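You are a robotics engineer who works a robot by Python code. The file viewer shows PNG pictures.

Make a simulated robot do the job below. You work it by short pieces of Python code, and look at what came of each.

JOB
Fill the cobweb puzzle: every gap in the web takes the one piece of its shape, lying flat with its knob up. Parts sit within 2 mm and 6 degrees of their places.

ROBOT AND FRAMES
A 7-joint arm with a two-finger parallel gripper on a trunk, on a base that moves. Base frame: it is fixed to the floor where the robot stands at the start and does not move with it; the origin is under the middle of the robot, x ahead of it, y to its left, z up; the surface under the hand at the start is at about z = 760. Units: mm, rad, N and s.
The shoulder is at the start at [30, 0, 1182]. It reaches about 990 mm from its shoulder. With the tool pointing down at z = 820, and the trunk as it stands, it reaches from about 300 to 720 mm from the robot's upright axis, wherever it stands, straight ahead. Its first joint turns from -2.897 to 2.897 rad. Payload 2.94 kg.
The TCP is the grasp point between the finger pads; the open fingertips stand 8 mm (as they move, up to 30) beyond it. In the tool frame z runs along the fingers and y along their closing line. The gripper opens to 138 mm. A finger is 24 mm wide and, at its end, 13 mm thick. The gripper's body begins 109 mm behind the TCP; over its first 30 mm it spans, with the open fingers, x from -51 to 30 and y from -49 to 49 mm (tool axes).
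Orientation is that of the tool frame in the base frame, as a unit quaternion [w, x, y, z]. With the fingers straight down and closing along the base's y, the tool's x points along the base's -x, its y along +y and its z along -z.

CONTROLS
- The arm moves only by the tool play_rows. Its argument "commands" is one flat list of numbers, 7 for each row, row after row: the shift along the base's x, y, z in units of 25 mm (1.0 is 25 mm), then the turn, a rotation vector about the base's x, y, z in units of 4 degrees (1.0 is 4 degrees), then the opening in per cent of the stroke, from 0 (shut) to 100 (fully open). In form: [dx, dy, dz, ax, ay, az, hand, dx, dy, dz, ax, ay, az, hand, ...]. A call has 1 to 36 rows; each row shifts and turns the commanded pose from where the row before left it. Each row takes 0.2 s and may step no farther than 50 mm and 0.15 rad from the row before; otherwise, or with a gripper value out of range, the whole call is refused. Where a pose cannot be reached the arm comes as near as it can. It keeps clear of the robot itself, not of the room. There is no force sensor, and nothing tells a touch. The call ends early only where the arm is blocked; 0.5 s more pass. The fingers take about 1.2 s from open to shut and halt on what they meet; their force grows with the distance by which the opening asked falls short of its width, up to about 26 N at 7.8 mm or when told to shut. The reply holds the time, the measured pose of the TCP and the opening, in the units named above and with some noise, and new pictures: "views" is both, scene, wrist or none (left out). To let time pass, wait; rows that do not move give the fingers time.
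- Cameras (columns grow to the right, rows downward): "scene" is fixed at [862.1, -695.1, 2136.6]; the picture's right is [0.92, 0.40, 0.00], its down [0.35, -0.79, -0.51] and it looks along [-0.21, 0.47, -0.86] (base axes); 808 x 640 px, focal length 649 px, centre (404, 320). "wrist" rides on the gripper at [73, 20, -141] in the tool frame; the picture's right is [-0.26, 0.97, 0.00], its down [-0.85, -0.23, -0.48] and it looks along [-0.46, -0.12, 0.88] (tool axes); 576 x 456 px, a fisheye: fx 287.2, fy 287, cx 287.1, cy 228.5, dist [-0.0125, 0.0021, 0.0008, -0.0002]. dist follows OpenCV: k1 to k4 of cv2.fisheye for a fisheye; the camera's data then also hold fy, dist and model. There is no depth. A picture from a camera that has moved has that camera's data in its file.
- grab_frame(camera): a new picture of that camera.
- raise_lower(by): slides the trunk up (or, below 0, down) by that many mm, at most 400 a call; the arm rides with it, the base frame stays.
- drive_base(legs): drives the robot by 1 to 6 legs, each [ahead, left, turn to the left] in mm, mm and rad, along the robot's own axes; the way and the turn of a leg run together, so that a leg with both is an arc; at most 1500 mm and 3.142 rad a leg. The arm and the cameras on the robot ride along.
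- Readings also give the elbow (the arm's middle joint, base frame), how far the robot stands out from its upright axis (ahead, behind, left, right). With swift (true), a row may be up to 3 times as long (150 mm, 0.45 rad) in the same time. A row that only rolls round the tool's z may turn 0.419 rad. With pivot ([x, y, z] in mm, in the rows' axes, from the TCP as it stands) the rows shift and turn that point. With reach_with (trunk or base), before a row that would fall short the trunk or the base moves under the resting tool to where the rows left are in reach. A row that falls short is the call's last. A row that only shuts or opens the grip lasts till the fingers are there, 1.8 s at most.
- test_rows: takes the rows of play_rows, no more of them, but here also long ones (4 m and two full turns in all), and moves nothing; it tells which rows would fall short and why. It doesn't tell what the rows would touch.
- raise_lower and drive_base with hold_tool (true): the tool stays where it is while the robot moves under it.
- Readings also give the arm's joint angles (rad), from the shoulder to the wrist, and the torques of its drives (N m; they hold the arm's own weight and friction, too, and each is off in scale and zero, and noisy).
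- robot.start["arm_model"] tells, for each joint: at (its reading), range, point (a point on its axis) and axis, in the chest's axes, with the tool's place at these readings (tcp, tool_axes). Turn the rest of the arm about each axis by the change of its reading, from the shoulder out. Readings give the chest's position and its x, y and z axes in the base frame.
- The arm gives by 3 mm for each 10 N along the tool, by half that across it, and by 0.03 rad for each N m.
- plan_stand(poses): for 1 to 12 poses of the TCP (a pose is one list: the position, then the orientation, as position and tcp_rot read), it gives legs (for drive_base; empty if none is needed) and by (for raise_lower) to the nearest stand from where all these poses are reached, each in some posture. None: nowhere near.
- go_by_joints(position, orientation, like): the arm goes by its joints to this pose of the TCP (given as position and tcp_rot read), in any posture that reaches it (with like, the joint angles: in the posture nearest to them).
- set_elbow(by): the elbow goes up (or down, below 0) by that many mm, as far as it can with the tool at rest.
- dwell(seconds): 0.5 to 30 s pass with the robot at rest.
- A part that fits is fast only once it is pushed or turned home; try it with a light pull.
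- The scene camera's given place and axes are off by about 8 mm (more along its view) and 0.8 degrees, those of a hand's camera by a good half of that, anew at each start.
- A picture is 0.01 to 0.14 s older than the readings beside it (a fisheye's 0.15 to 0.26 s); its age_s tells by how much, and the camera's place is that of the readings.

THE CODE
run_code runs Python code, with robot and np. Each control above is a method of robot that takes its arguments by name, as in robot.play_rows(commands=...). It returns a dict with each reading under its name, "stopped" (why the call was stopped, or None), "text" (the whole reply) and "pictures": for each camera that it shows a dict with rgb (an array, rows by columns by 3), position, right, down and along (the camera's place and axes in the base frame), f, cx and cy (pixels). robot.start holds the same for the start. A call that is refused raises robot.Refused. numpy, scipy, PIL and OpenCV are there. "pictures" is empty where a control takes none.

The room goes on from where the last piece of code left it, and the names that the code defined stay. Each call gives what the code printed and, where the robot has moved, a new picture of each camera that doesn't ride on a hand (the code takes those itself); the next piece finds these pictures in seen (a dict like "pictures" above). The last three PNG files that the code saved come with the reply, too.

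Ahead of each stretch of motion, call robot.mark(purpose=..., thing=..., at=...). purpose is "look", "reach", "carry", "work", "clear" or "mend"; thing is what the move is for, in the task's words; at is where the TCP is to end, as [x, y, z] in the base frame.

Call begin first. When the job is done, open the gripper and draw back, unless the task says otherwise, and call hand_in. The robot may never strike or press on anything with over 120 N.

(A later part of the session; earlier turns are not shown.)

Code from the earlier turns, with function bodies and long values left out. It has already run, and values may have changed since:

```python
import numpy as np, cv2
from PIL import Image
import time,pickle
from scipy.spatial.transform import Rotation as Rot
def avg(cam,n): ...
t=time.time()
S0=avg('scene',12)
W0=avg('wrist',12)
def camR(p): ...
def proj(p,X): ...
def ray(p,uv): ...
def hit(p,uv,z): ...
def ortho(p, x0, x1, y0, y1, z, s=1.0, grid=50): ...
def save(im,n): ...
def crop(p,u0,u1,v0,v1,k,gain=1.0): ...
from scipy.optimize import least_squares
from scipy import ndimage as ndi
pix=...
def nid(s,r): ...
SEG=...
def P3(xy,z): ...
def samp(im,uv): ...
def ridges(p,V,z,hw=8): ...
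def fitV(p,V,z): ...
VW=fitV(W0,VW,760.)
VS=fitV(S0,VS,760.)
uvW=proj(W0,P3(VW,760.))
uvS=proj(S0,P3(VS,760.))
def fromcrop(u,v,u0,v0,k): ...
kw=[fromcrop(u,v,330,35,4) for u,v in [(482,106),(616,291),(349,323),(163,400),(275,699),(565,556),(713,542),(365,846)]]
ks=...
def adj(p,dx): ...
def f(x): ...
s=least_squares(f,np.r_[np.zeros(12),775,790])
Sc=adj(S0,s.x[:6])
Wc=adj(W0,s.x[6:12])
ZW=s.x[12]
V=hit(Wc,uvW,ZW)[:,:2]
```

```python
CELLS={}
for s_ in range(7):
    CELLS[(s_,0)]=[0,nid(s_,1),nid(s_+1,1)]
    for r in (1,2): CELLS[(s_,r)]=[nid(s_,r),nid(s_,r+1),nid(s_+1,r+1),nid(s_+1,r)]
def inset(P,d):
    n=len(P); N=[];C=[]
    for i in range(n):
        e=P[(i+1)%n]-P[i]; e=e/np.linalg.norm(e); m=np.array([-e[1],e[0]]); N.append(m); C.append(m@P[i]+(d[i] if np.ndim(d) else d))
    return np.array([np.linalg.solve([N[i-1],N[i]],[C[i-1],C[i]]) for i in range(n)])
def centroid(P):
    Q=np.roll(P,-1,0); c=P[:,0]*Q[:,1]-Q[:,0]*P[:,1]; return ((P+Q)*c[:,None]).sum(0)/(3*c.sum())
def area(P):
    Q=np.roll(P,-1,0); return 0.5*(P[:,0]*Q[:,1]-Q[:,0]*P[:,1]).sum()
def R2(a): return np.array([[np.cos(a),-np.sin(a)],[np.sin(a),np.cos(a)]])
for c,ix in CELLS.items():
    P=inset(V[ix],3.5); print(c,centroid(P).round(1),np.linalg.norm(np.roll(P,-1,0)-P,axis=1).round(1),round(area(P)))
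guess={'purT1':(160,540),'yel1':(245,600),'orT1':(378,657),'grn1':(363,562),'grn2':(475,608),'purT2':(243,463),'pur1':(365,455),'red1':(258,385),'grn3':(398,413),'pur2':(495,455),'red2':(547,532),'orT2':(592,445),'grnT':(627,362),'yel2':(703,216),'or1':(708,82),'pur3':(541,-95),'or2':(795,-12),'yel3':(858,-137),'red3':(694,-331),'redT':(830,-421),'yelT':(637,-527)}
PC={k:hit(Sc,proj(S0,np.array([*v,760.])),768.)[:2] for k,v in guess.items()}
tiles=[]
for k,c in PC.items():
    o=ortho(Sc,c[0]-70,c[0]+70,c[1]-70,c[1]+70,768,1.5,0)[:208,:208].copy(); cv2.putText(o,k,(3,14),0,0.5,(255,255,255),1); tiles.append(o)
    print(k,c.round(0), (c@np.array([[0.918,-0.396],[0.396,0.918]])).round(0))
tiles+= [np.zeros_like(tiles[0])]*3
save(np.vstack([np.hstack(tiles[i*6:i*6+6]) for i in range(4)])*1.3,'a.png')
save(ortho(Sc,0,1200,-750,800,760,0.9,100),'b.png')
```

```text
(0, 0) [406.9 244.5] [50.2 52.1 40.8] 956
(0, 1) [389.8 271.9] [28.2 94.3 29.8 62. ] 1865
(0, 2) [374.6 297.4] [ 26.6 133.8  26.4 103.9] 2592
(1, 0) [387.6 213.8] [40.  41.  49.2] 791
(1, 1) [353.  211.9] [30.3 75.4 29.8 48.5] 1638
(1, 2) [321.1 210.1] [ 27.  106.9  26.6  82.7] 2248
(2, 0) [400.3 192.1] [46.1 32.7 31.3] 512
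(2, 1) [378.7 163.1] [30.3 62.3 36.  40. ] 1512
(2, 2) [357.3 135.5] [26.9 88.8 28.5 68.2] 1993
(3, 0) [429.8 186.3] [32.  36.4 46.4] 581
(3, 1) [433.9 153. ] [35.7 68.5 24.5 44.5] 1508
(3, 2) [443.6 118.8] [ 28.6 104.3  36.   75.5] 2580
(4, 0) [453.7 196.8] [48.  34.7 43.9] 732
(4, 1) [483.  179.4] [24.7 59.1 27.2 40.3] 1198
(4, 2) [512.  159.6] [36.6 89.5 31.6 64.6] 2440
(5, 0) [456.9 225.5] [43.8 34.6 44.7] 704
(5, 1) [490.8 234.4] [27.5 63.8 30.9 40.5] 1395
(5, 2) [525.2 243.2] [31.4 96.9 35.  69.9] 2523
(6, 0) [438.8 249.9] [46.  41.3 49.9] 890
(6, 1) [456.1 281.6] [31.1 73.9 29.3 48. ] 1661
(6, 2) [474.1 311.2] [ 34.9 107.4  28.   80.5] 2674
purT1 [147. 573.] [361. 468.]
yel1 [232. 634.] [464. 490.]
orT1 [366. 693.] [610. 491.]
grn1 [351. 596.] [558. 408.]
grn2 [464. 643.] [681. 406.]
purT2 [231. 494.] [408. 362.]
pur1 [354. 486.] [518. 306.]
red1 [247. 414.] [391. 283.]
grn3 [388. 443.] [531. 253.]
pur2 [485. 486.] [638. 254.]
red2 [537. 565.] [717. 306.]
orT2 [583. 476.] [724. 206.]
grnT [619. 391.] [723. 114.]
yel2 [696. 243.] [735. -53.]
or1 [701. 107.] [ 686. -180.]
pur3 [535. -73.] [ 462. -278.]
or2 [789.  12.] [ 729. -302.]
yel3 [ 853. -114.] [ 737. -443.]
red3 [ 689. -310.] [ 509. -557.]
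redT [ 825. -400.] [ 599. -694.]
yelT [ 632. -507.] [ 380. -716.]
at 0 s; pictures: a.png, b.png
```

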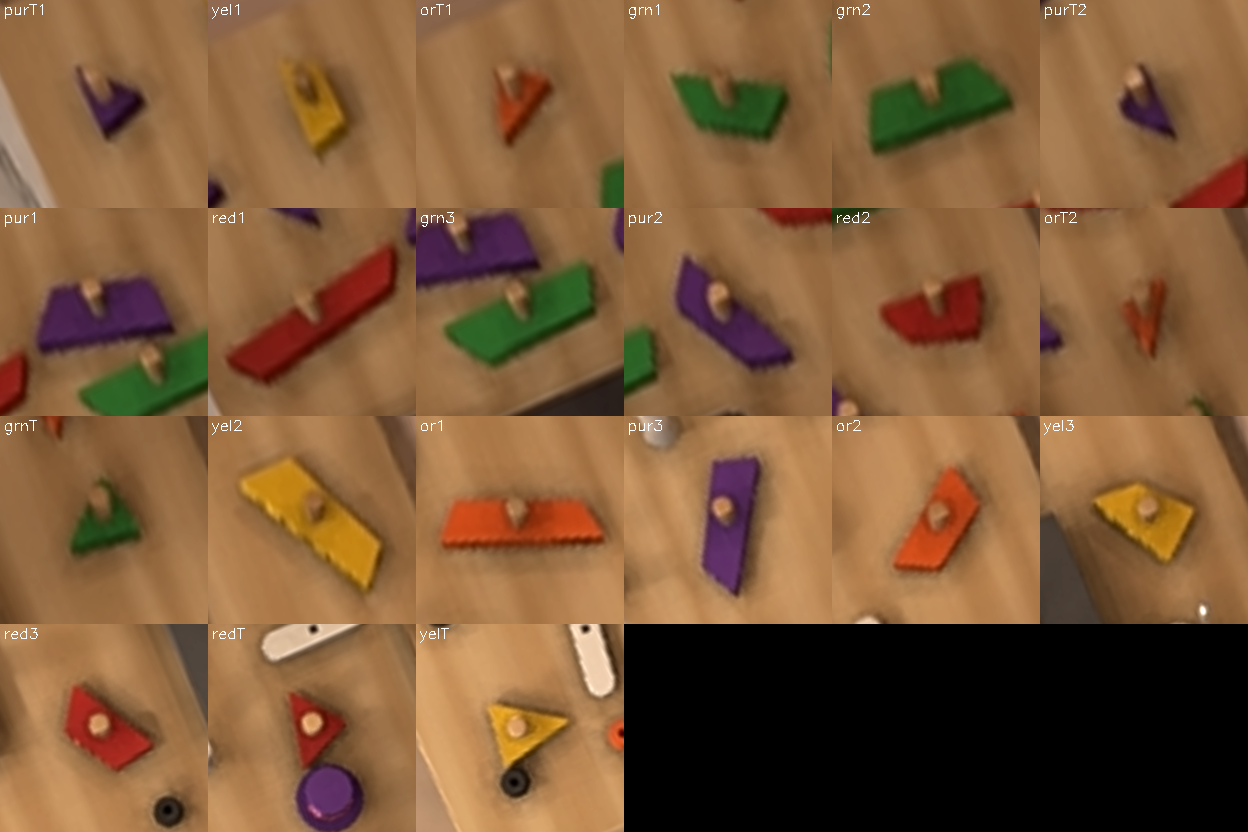

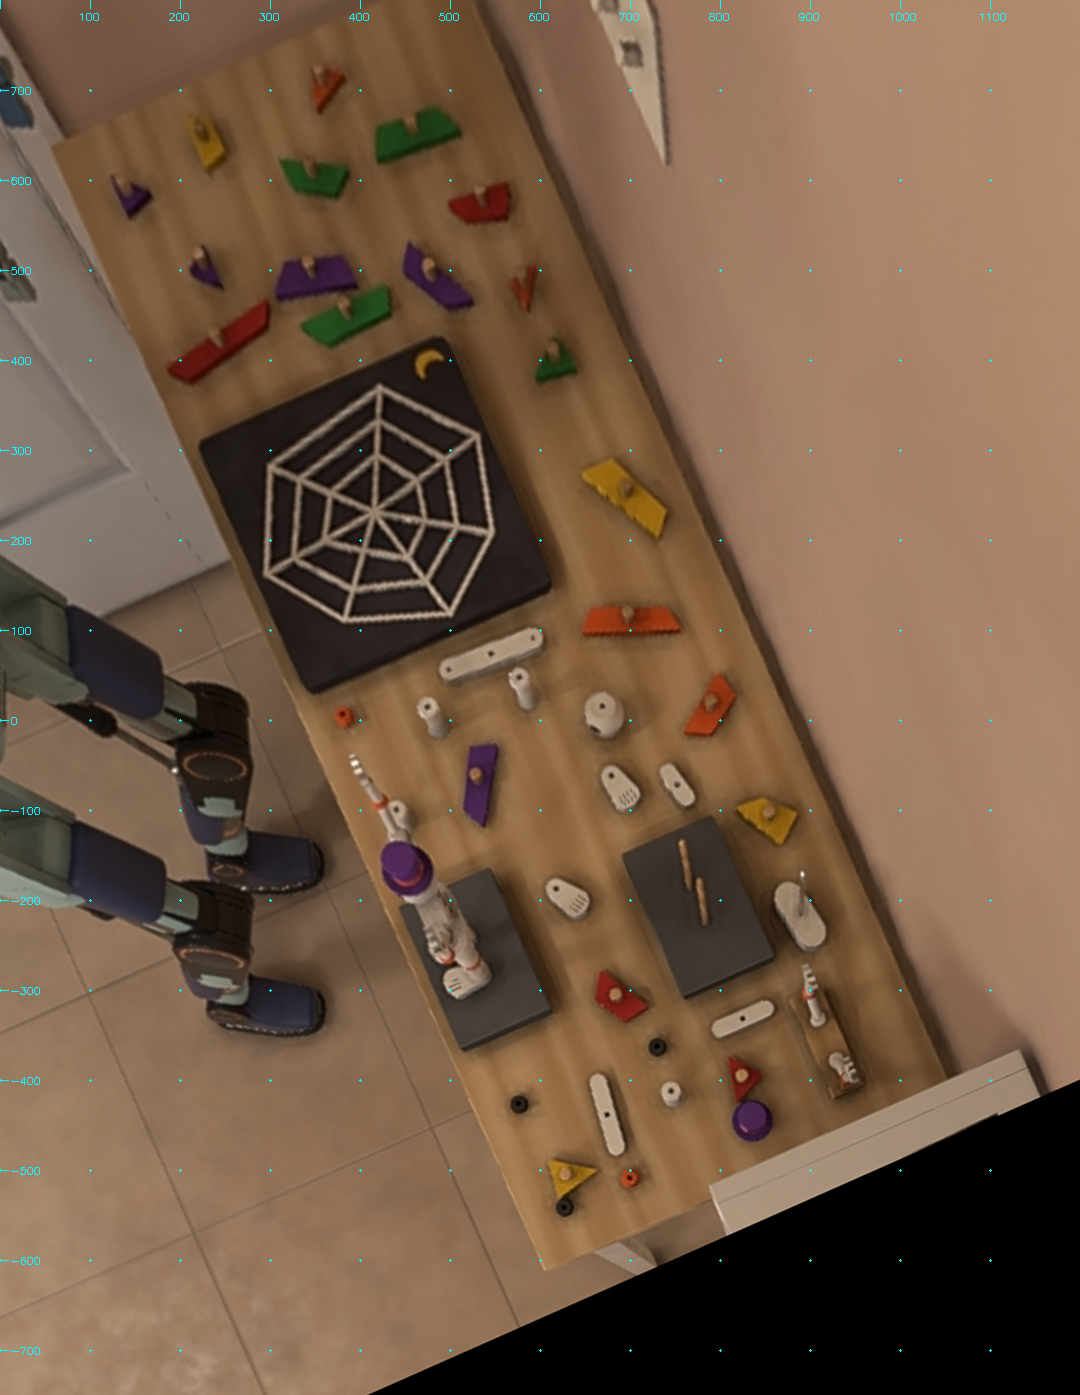

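```python
from scipy.optimize import linear_sum_assignment, minimize
def colmask(im,name):
    im=np.asarray(im,np.float32)+4; r,g,b=im[...,0],im[...,1],im[...,2]
    if name[:3]=='pur': m=(np.log(b/g)+0.4)/1.1
    elif name[:3]=='grn': m=(np.log(g/r)+0.3)/1.2
    elif name[:3]=='red': m=(np.log(r/g)-0.35)/1.2
    elif name[:2]=='or': m=(np.log(r/g)-0.35)/0.6
    else: m=(np.log(g/b)-0.5)/1.3
    return np.clip(m,0,1)
def sdpoly(P,X):
    E=np.roll(P,-1,0)-P; E/=np.linalg.norm(E,axis=1)[:,None]; N=np.stack([-E[:,1],E[:,0]],1)
    return (X@N.T-(N*P).sum(1)).min(-1)
def shape(c,d=3.5):
    P=inset(V[CELLS[c]],d); return P-centroid(P)
def coarse(cams,name,c0,cells,zt=760.,T=8.):
    g=np.arange(-80,80,1.5); X=np.stack(np.meshgrid(g,g),-1).reshape(-1,2); X=X[np.hypot(*X.T)<(45 if 'T' in name else 78)]+c0
    D=[]
    for p in cams:
        m=samp(colmask(p['rgb'],name),proj(p,P3(X,zt+T/2)))
        v=(c0-p['position'][:2])/(p['position'][2]-zt)
        w=np.ones(len(X))
        for h in np.arange(T/2,T/2+22,3): w[np.linalg.norm(X-(c0+v*h),axis=1)<9]=0
        for k,o in PC.items():
            if k!=name and k[:2]==name[:2]: w[np.linalg.norm(X-o,axis=1)<np.linalg.norm(X-c0,axis=1)]=0
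        D.append((m,w,v))
    out={}
    for c in cells:
        P=shape(c)
        def f(x):
            Q=P@R2(x[2]).T+x[:2]; r=[]
            for m,w,v in D:
                sd=np.maximum(sdpoly(Q+v*T/2,X),sdpoly(Q-v*T/2,X)); r.append((np.clip(sd/4+0.5,0,1)-m)*w)
            return np.concatenate(r)
        A=np.radians(np.arange(-180,180,8)); e=np.array([np.sum(f([*c0,a])**2) for a in A])
        loc=[i for i in np.argsort(e) if e[i]<=e[i-1] and e[i]<=e[(i+1)%len(e)]][:(3 if len(P)==3 else 1)]
        out[c]=min([(2*s.cost,s.x) for s in [least_squares(f,[*c0,A[i]],x_scale=[1,1,0.03],max_nfev=15) for i in loc]],key=lambda t:t[0])
    return out
t=time.time()
names=list(PC); cl=list(CELLS); M=np.full((21,21),1e4); FIT={}
seenW=['purT1','yel1','orT1','purT2','red1','grn3','orT2','grnT','yel2','or1']
for i,k in enumerate(names):
    FIT[k]=coarse([Sc]+([Wc] if k in seenW else []),k,PC[k],[c for c in cl if (c[1]==0)==('T' in k)])
    for c,(e,x) in FIT[k].items(): M[i,cl.index(c)]=e
ri,ci=linear_sum_assignment(M); ASG={}; POSE={}
for i,j in zip(ri,ci):
    k=names[i]; ASG[k]=cl[j]; x=FIT[k][cl[j]][1]; POSE[k]=x.copy()
    print(k,cl[j],x[:2].round(1),round(np.degrees(x[2])),[(cl[a],round(M[i,a])) for a in np.argsort(M[i])[:3]])
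print(time.time()-t)
```

```text
purT1 (5, 0) [148.9 577.3] -59 [((5, 0), 73), ((4, 0), 79), ((1, 0), 101)]
yel1 (4, 1) [234.7 637.5] -130 [((4, 1), 109), ((5, 1), 160), ((2, 1), 223)]
orT1 (4, 0) [365.9 701.1] 102 [((4, 0), 89), ((5, 0), 90), ((3, 0), 101)]
grn1 (1, 1) [351.1 599.1] -93 [((1, 1), 76), ((3, 1), 77), ((5, 1), 78)]
grn2 (5, 2) [460.2 647.7] -80 [((2, 2), 90), ((0, 1), 91), ((5, 2), 111)]
purT2 (3, 0) [232.7 495.1] -8 [((3, 0), 56), ((2, 0), 73), ((4, 0), 83)]
pur1 (4, 2) [350.9 488.7] -53 [((4, 2), 36), ((5, 2), 59), ((2, 2), 91)]
red1 (0, 2) [250.5 411.6] -1 [((0, 2), 315), ((1, 2), 590), ((6, 2), 743)]
grn3 (3, 2) [392.8 442.2] -158 [((3, 2), 683), ((5, 2), 709), ((6, 2), 727)]
pur2 (0, 1) [482.  485.6] -78 [((0, 1), 37), ((2, 2), 38), ((5, 2), 100)]
red2 (3, 1) [538.8 568.7] -166 [((3, 1), 35), ((5, 1), 56), ((6, 1), 69)]
orT2 (2, 0) [586.1 474.5] -127 [((2, 0), 100), ((3, 0), 113), ((4, 0), 162)]
grnT (1, 0) [621.4 392.4] -148 [((2, 0), 112), ((3, 0), 121), ((5, 0), 129)]
yel2 (6, 2) [702.  243.3] 166 [((6, 2), 268), ((1, 2), 282), ((3, 2), 284)]
or1 (1, 2) [702.8 104.5] 95 [((1, 2), 332), ((6, 2), 415), ((3, 2), 439)]
pur3 (2, 2) [533.5 -70. ] 111 [((2, 2), 23), ((0, 1), 46), ((5, 2), 86)]
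or2 (6, 1) [791.1  10.7] 90 [((6, 1), 26), ((1, 1), 34), ((3, 1), 86)]
yel3 (2, 1) [ 854.3 -112.4] -8 [((2, 1), 73), ((3, 1), 90), ((5, 1), 94)]
red3 (5, 1) [ 686.9 -310.4] 43 [((5, 1), 34), ((4, 1), 50), ((3, 1), 61)]
redT (6, 0) [ 825.6 -399.5] 12 [((1, 0), 30), ((4, 0), 38), ((6, 0), 40)]
yelT (0, 0) [ 634.  -508.3] -48 [((0, 0), 44), ((6, 0), 46), ((1, 0), 50)]
75.9333143234253
at 0 s; pictures: none, as the robot has not moved
```

```python
p0=np.array(robot.start['position'])
for r in [600,660,690,705,720,735,750]:
    a=0.4; q=np.array([r*np.cos(a),r*np.sin(a),805.])
    d=(q-p0)/25
    print(r,robot.test_rows(commands=[*d,0,0,0,30])['text'])
```

```text
600 every row is in reach
660 every row is in reach
690 every row is in reach
705 every row is in reach
720 every row is in reach
735 every row is in reach
750 would fall short: row 1 (row 1: the arm is stretched; short by 20.0 mm and 0.0 rad; no clear posture reaches the last pose from here; it does with the base 100.0 mm ahead and 0.0 to the left; it does with the tool turned by [0.367, -0.367, 0.0] rad about the base axes; with reach_with the robot looks for a place from which the rows are in reach)
at 0 s; pictures: scene
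```

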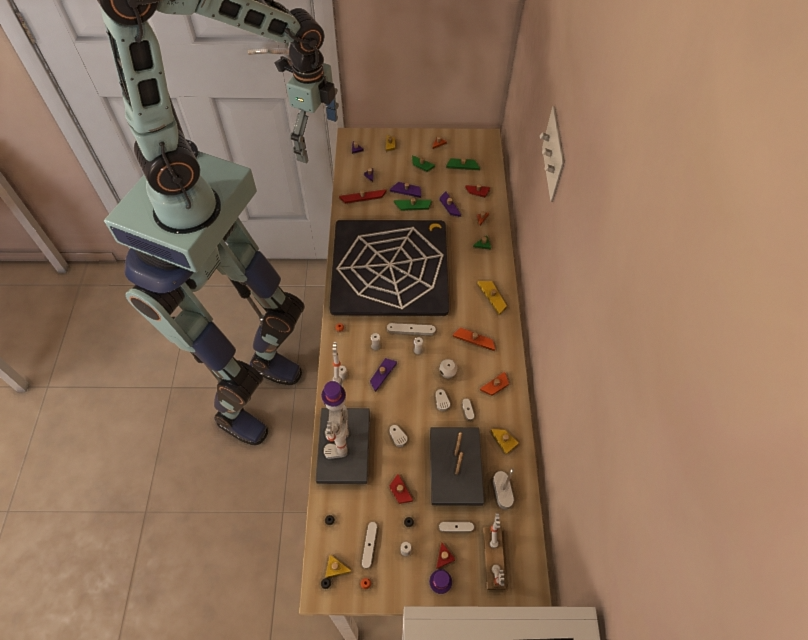

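```python
RD=np.diag([-1.,1,-1])
def Rz(a): return Rot.from_rotvec([0,0,a]).as_matrix()
def q2R(q): return Rot.from_quat([q[1],q[2],q[3],q[0]]).as_matrix()
def Ryaw(deg,lean=0.): return Rz(np.radians(deg))@RD@Rot.from_rotvec([0,np.radians(lean),0]).as_matrix()
Rt0=np.array(robot.start['arm_model']['tool_axes']).T
CM_R=camR(W0)@Rt0            # rows: camera axes in tool frame
CM_p=np.array([72.7,20.2,-141.0])
def toolpose(p):
    R=camR(p).T@CM_R; return p['position']-R@CM_p,R
def yawof(R): return np.degrees(np.arctan2(-R[0,1],R[1,1]))
LOG=[dict(W0,tag='start',opening=138.)]
ST=dict(p=toolpose(W0)[0],R=toolpose(W0)[1],g=100.,r=robot.start)
def look(tag,n=4):
    p=avg('wrist',n); p['tag']=tag; p['opening']=ST['r']['opening']; p['q']=ST['r']['joint angles']; p['cmd']=(ST['p'].copy(),ST['R'].copy())
    p['read']=(np.array(ST['r']['position']),q2R(ST['r']['tcp_rot'])); p['base']=ST['r']['robot x, y, heading']; LOG.append(p)
    t,R=toolpose(p)
    print(len(LOG)-1,tag,'tool',t.round(2),'-cmd',(t-ST['p']).round(2),'rot-cmd',np.degrees(Rot.from_matrix(R@ST['R'].T).as_rotvec()).round(2),'read-cmd',(p['read'][0]-ST['p']).round(1),'open',p['opening'])
    return p
def torows(poses):
    p,R=ST['p'],ST['R']; rows=[]
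    for q,Q,g in poses:
        rows+= [*((q-p)/25),*(np.degrees(Rot.from_matrix(Q@R.T).as_rotvec())/4),g]; p,R=q,Q
    return [float(x) for x in rows]
def play(poses,test=True):
    rows=torows(poses)
    if test:
        t=robot.test_rows(commands=rows)['text']
        if 'every row is in reach' not in t: raise RuntimeError(t)
    r=robot.play_rows(commands=rows,views='none'); ST['r']=r
    ST['p'],ST['R'],ST['g']=poses[-1][0].copy(),poses[-1][1].copy(),poses[-1][2]
    print('rows',len(poses),'clock',r['clock'],'pos',r['position'],'open',r['opening'],'q',r['joint angles'],'stopped',r['stopped'])
    if r['stopped']: raise RuntimeError(r['text'])
    return r
def ease(n):
    t=np.arange(1,n+1)/n; return 0.5*t+0.5*(0.5-0.5*np.cos(np.pi*t)) if n<4 else 0.25*t+0.75*(0.5-0.5*np.cos(np.pi*t))
def line(p1,R1=None,g=None,v=40.,w=7.5,nmin=2):
    p0,R0,g0=ST['p'],ST['R'],ST['g']; p1=np.array(p1,float); R1=R0 if R1 is None else R1; g=g0 if g is None else g
    rv=Rot.from_matrix(R1@R0.T).as_rotvec()
    n=max(nmin,int(np.ceil(1.43*max(np.linalg.norm(p1-p0)/v,np.degrees(np.linalg.norm(rv))/w))))
    return [(p0+(p1-p0)*s,Rot.from_rotvec(rv*s).as_matrix()@R0,g0+(g-g0)*s) for s in ease(n)]
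def show(p,n='a.png',k=2,gain=1.15): save(crop(p,0,576,0,456,k,gain),n)
robot.mark(purpose='reach',thing='long red puzzle piece',at=[250,411,805])
play(line([240,365,940],Ryaw(-38),50))
p=look('way'); show(p)
```

```text
rows 8 clock 2.1 pos [239.5, 363.8, 937.3] open 69.4 q [-1.061, 0.487, -0.016, 2.068, 0.012, 0.588, 1.698] stopped None
1 way tool [240.62 362.27 940.2 ] -cmd [ 0.62 -2.73  0.2 ] rot-cmd [-0.16 -0.04  0.17] read-cmd [-0.5 -1.2 -2.7] open 69.4
at 2 s; pictures: scene, a.png
```

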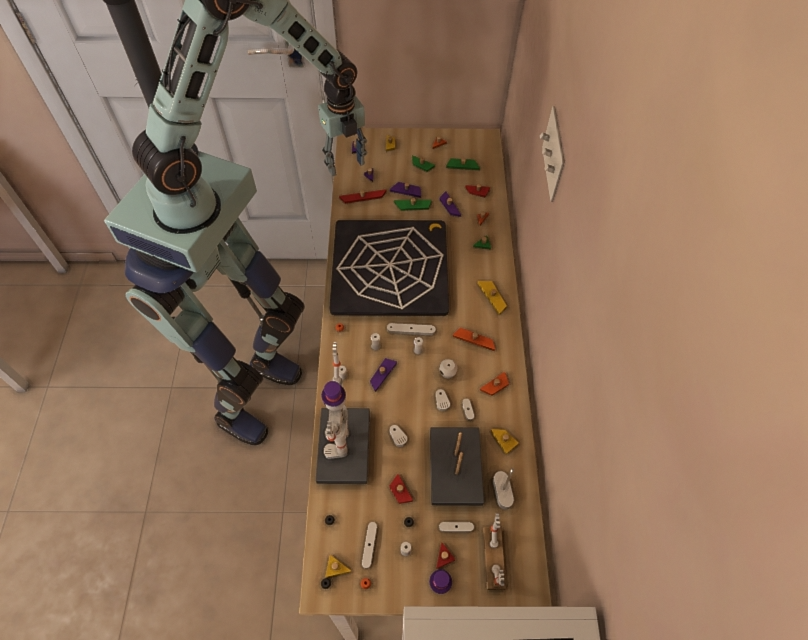

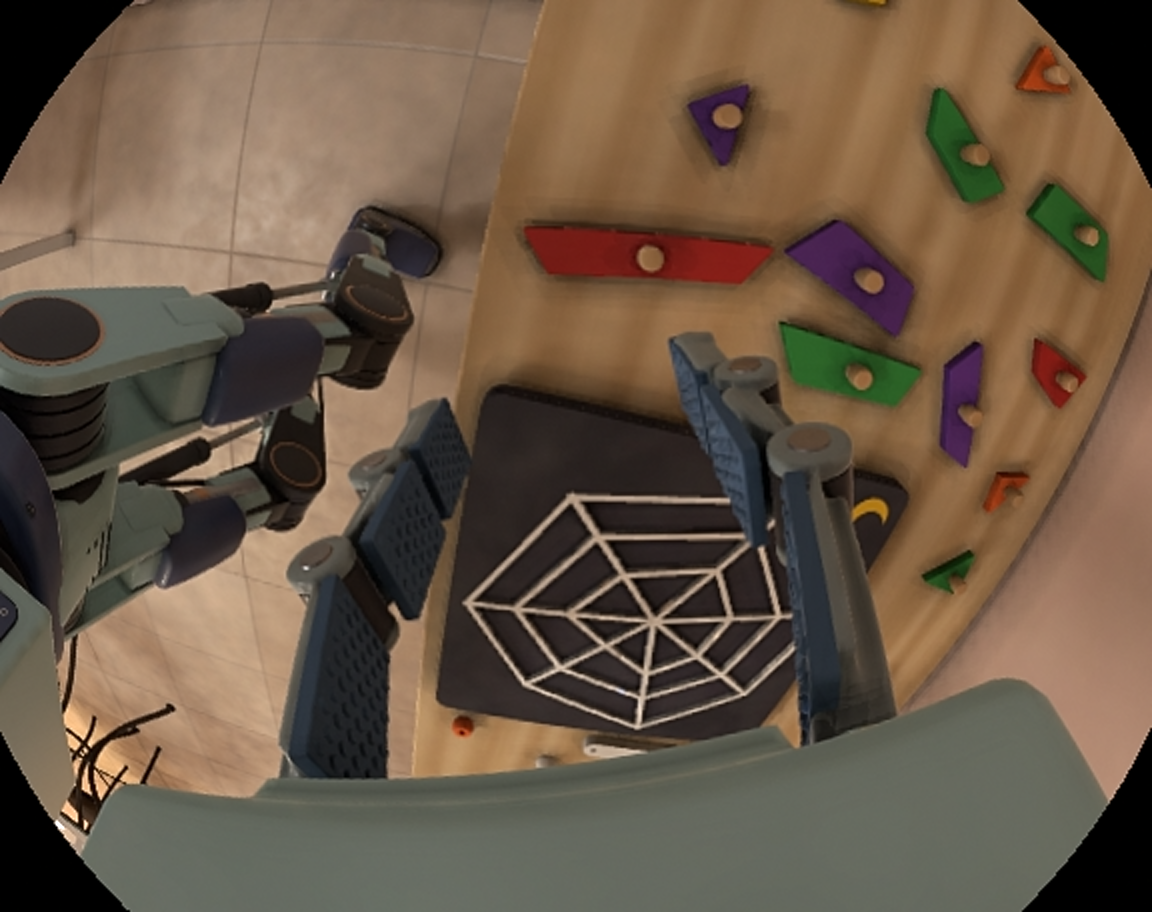

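```python
print(ST['r']['text'])
AM=robot.start['arm_model']
def fk(q,chest=None,axes=None):
    Rr=np.eye(3); t=np.zeros(3)
    for i in range(7):
        a=np.array(AM['axis'][i]); a/=np.linalg.norm(a); pt=np.array(AM['point'][i]); Ri=Rot.from_rotvec(a*(q[i]-AM['at'][i])).as_matrix()
        t=t+Rr@(pt-Ri@pt); Rr=Rr@Ri
    p=Rr@np.array(AM['tcp'])+t; R=Rr@Rt0
    if chest is not None: A=np.array(axes).T; p=A@p+chest; R=A@R
    return p,R
r=ST['r']; print(fk(r['joint angles'],np.array(r['chest position']),r['chest axes'])[0])
for i in range(2):
    w=robot.grab_frame(camera='wrist'); print(w.keys(),{k:v for k,v in w['pictures']['wrist'].items() if k in('position','age_s','along')})
p=LOG[1]; print(p['sd'])
save(np.hstack([ortho(adj(p,np.zeros(6)),170,600,50,700,z,1.5,50) for z in (768,781)])*1.2,'a.png')
save(crop(p,220,410,230,380,6,1.3),'b.png')
```

```text
clock: 2.1
position: [239.5, 363.8, 937.3]
tcp_rot: [0.0, 0.325, 0.946, -0.001]
opening: 69.4
joint angles: [-1.061, 0.487, -0.016, 2.068, 0.012, 0.588, 1.698]
joint torques: [0.3, -11.44, 0.13, -6.42, 0.12, -0.06, -0.05]
elbow: [131.2, 171.7, 1486.4]
joints allow a turn about the tool's z of: [2.094, -5.585]
trunk travel left (down, up): [-402.0, 51.0]
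robot x, y, heading: [-0.7, -3.7, 0.002]
stands out: [293.0, 283.0, 447.0, 283.0]
chest position: [-0.0, -0.5, 1182.3]
chest axes: [[1.0, 0.0, 0.0001], [0.0, 1.0, 0.0002], [-0.0001, -0.0002, 1.0]]
[240.40857154 363.74054895 940.02648073]
dict_keys(['stopped', 'text', 'taken', 'pictures']) {'position': array([ 195.5,  423.2, 1081. ]), 'along': array([ 0.2868, -0.3823, -0.8784]), 'age_s': 0.24}
dict_keys(['stopped', 'text', 'taken', 'pictures']) {'position': array([ 195.5,  423.2, 1081. ]), 'along': array([ 0.2868, -0.3823, -0.8784]), 'age_s': 0.24}
[array([0., 0., 0.]), array([0., 0., 0.]), array([0., 0., 0.])]
at 2 s; pictures: a.png, b.png
```

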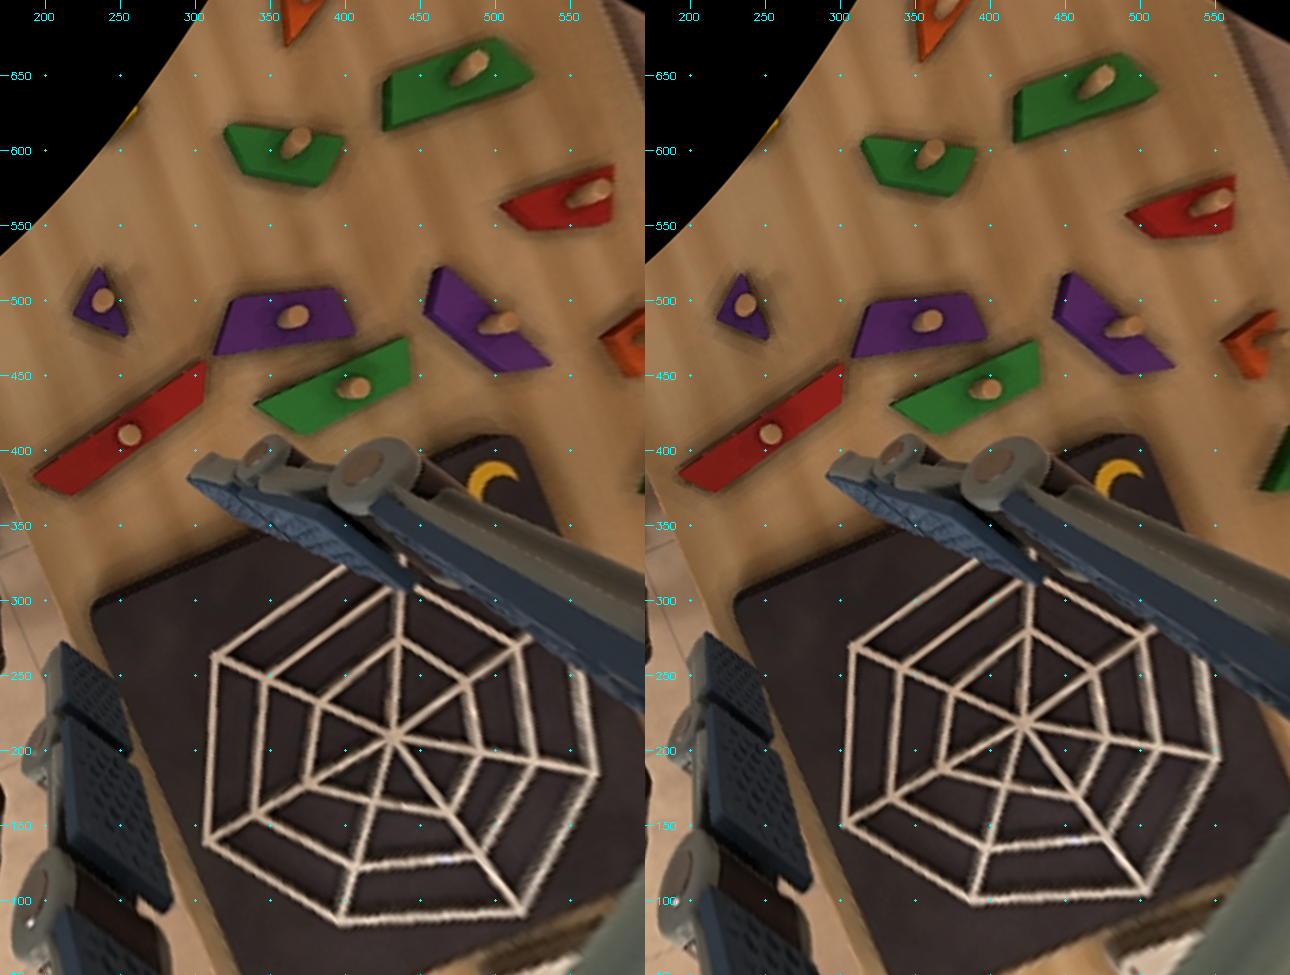

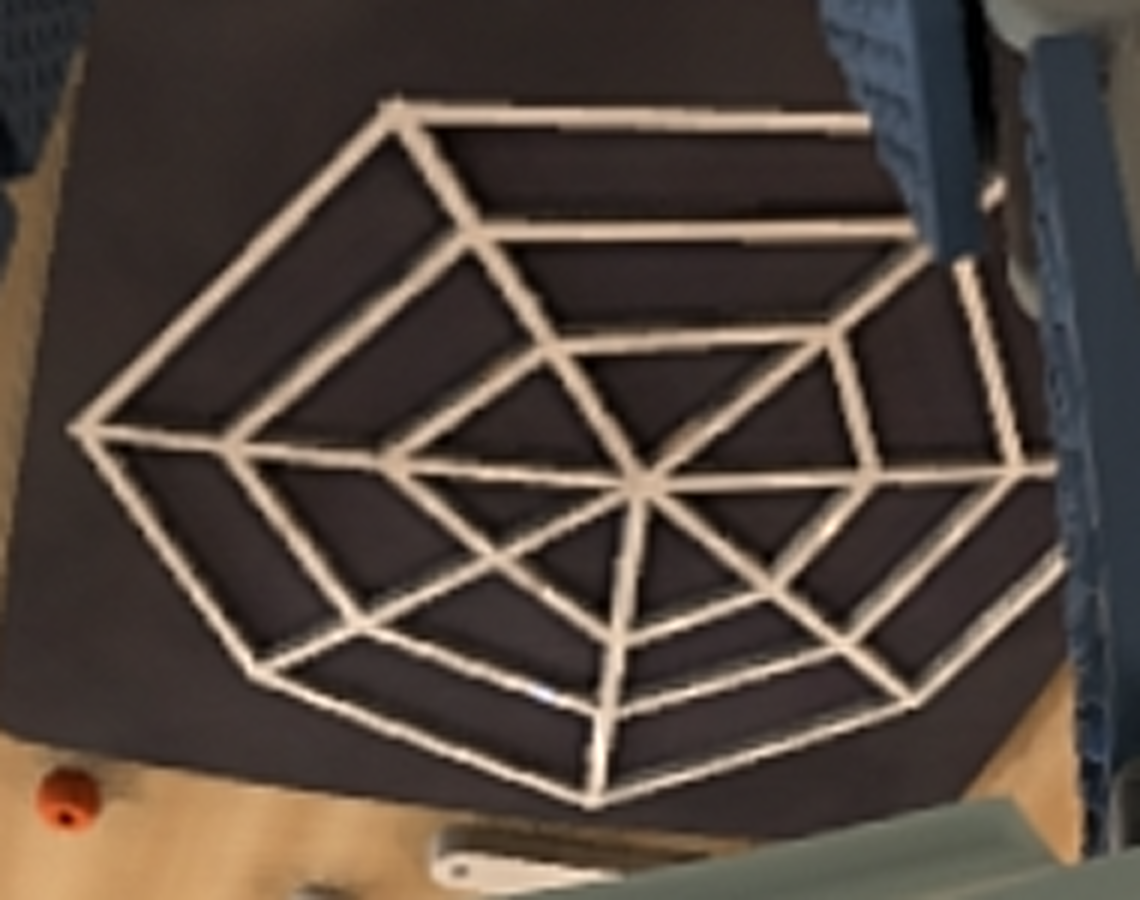

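```python
def tri(ps,uvs):
    A=np.zeros((3,3)); b=np.zeros(3)
    for p,uv in zip(ps,uvs):
        d=ray(p,np.array(uv,float)); Mx=np.eye(3)-np.outer(d,d); A+=Mx; b+=Mx@p['position']
    X=np.linalg.solve(A,b); return X,[np.round(proj(p,X)-uv,1) for p,uv in zip(ps,uvs)]
f2=lambda u,v: fromcrop(u,v,0,0,2)
for n,i,uv in [('purT2',2,f2(728,117)),('red1',3,f2(650,259)),('grn3',4,f2(860,377)),('grn1',5,f2(978,155)),('orT1',6,f2(1059,76)),('pur2',7,f2(974,416))]:
    X,e=tri([W0,LOG[1]],[kw[i],uv]); X2,e2=tri([Sc,LOG[1]],[ks[i],uv]); print(n,X.round(1),e,X2.round(1))
for i,uv in [(0,(642,484)),(6,(395,114)),(9,(84,431)),(12,(259,668)),(15,(595,799)),(18,(914,701))]:
    X,e=tri([W0,LOG[1]],[uvW[i],fromcrop(*uv,220,230,6)]); print(i,X.round(1),e)
save(crop(LOG[1],380,570,20,250,5,1.3),'a.png')
```

```text
purT2 [239.9 503.7 753.4] [array([-0. ,  0.7]), array([-0.6, -0.9])] [234.8 493.4 789.6]
red1 [255.6 410.  765.7] [array([0.1, 0.8]), array([-0.8, -0.8])] [251.2 409.8 788. ]
grn3 [399.3 440.2 775.1] [array([0.7, 1.1]), array([-1.7, -0.8])] [391.7 439.6 789.1]
grn1 [355.9 593.3 787. ] [array([1. , 0.9]), array([-1.9, -0.3])] [354.7 591.  791.3]
orT1 [332.8 635.  849.7] [array([ 1.1, -0.2]), array([-1.2,  1.3])] [365.7 688.3 793.9]
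pur2 [488.  481.3 782.7] [array([1.1, 1. ]), array([-2. , -0.4])] [484.2 481.1 788.9]
0 [427.5 211.7 771.2] [array([0.4, 0.7]), array([-0.8, -0.5])]
6 [311.5 263.4 770.3] [array([0.2, 0.7]), array([-0.8, -0.6])]
9 [306.3 141.7 770.5] [array([0.2, 0.7]), array([-0.6, -0.5])]
12 [395.   88.1 767.6] [array([0.1, 0.3]), array([-0.3, -0.2])]
15 [513.7  95.9 769.2] [array([0.3, 0.5]), array([-0.5, -0.3])]
18 [559.2 188.1 771.7] [array([0.5, 0.7]), array([-0.8, -0.4])]
at 2 s; pictures: a.png
```

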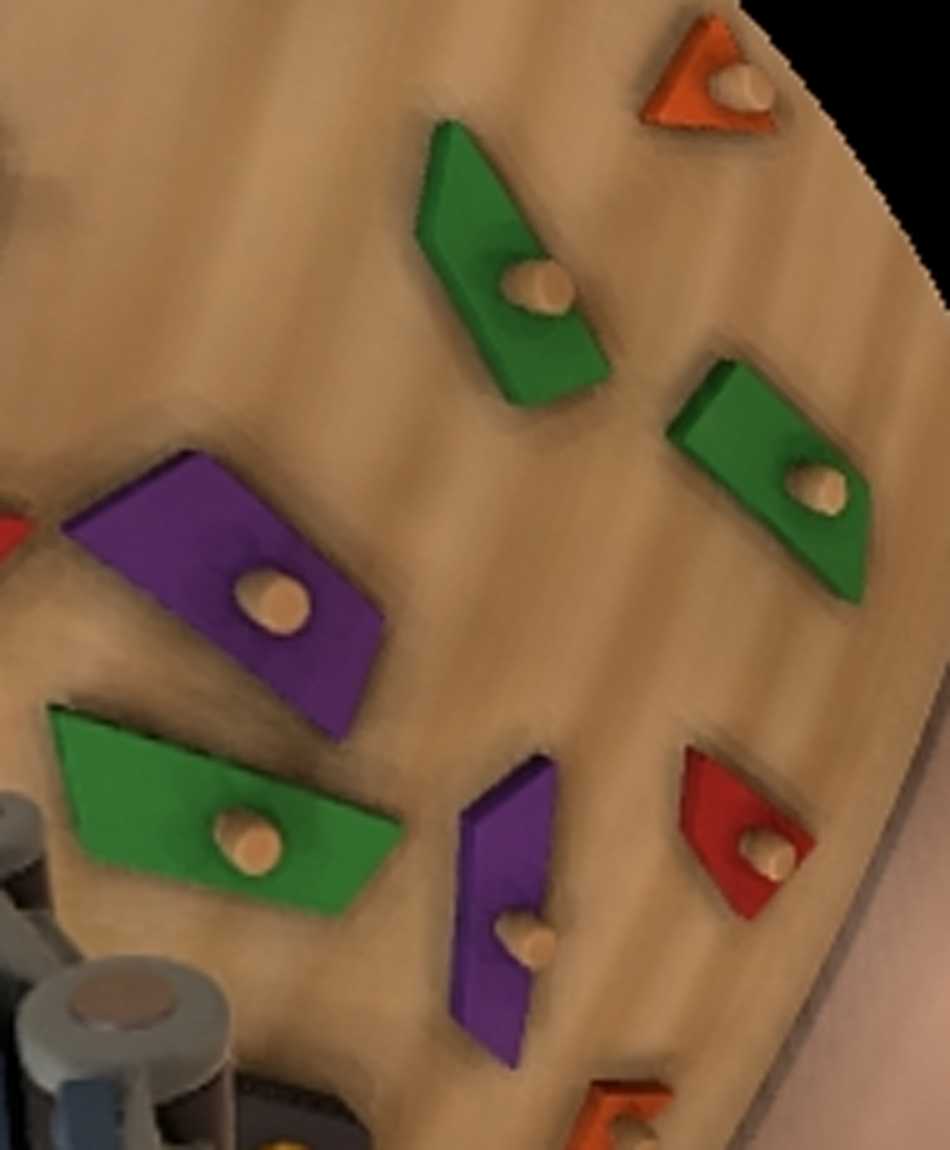

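```python
play(line([251,410,848],Ryaw(-58),22))
p=look('hover red1'); show(p)
r=ST['r']; print(fk(r['joint angles'],np.array(r['chest position']),r['chest axes'])[0], r['chest position'])
save(crop(p,180,400,100,290,5,1.3),'b.png')
```

```text
rows 4 clock 3.4 pos [252.1, 407.4, 848.3] open 29.8 q [-1.14, 0.778, -0.084, 1.894, 0.133, 0.48, 1.972] stopped None
2 hover red1 tool [251.87 409.06 847.58] -cmd [ 0.87 -0.94 -0.42] rot-cmd [-0.28  0.18  0.25] read-cmd [ 1.1 -2.6  0.3] open 29.8
[251.78590043 408.13943726 847.05053723] [0.1, -0.3, 1182.3]
at 3 s; pictures: scene, a.png, b.png
```

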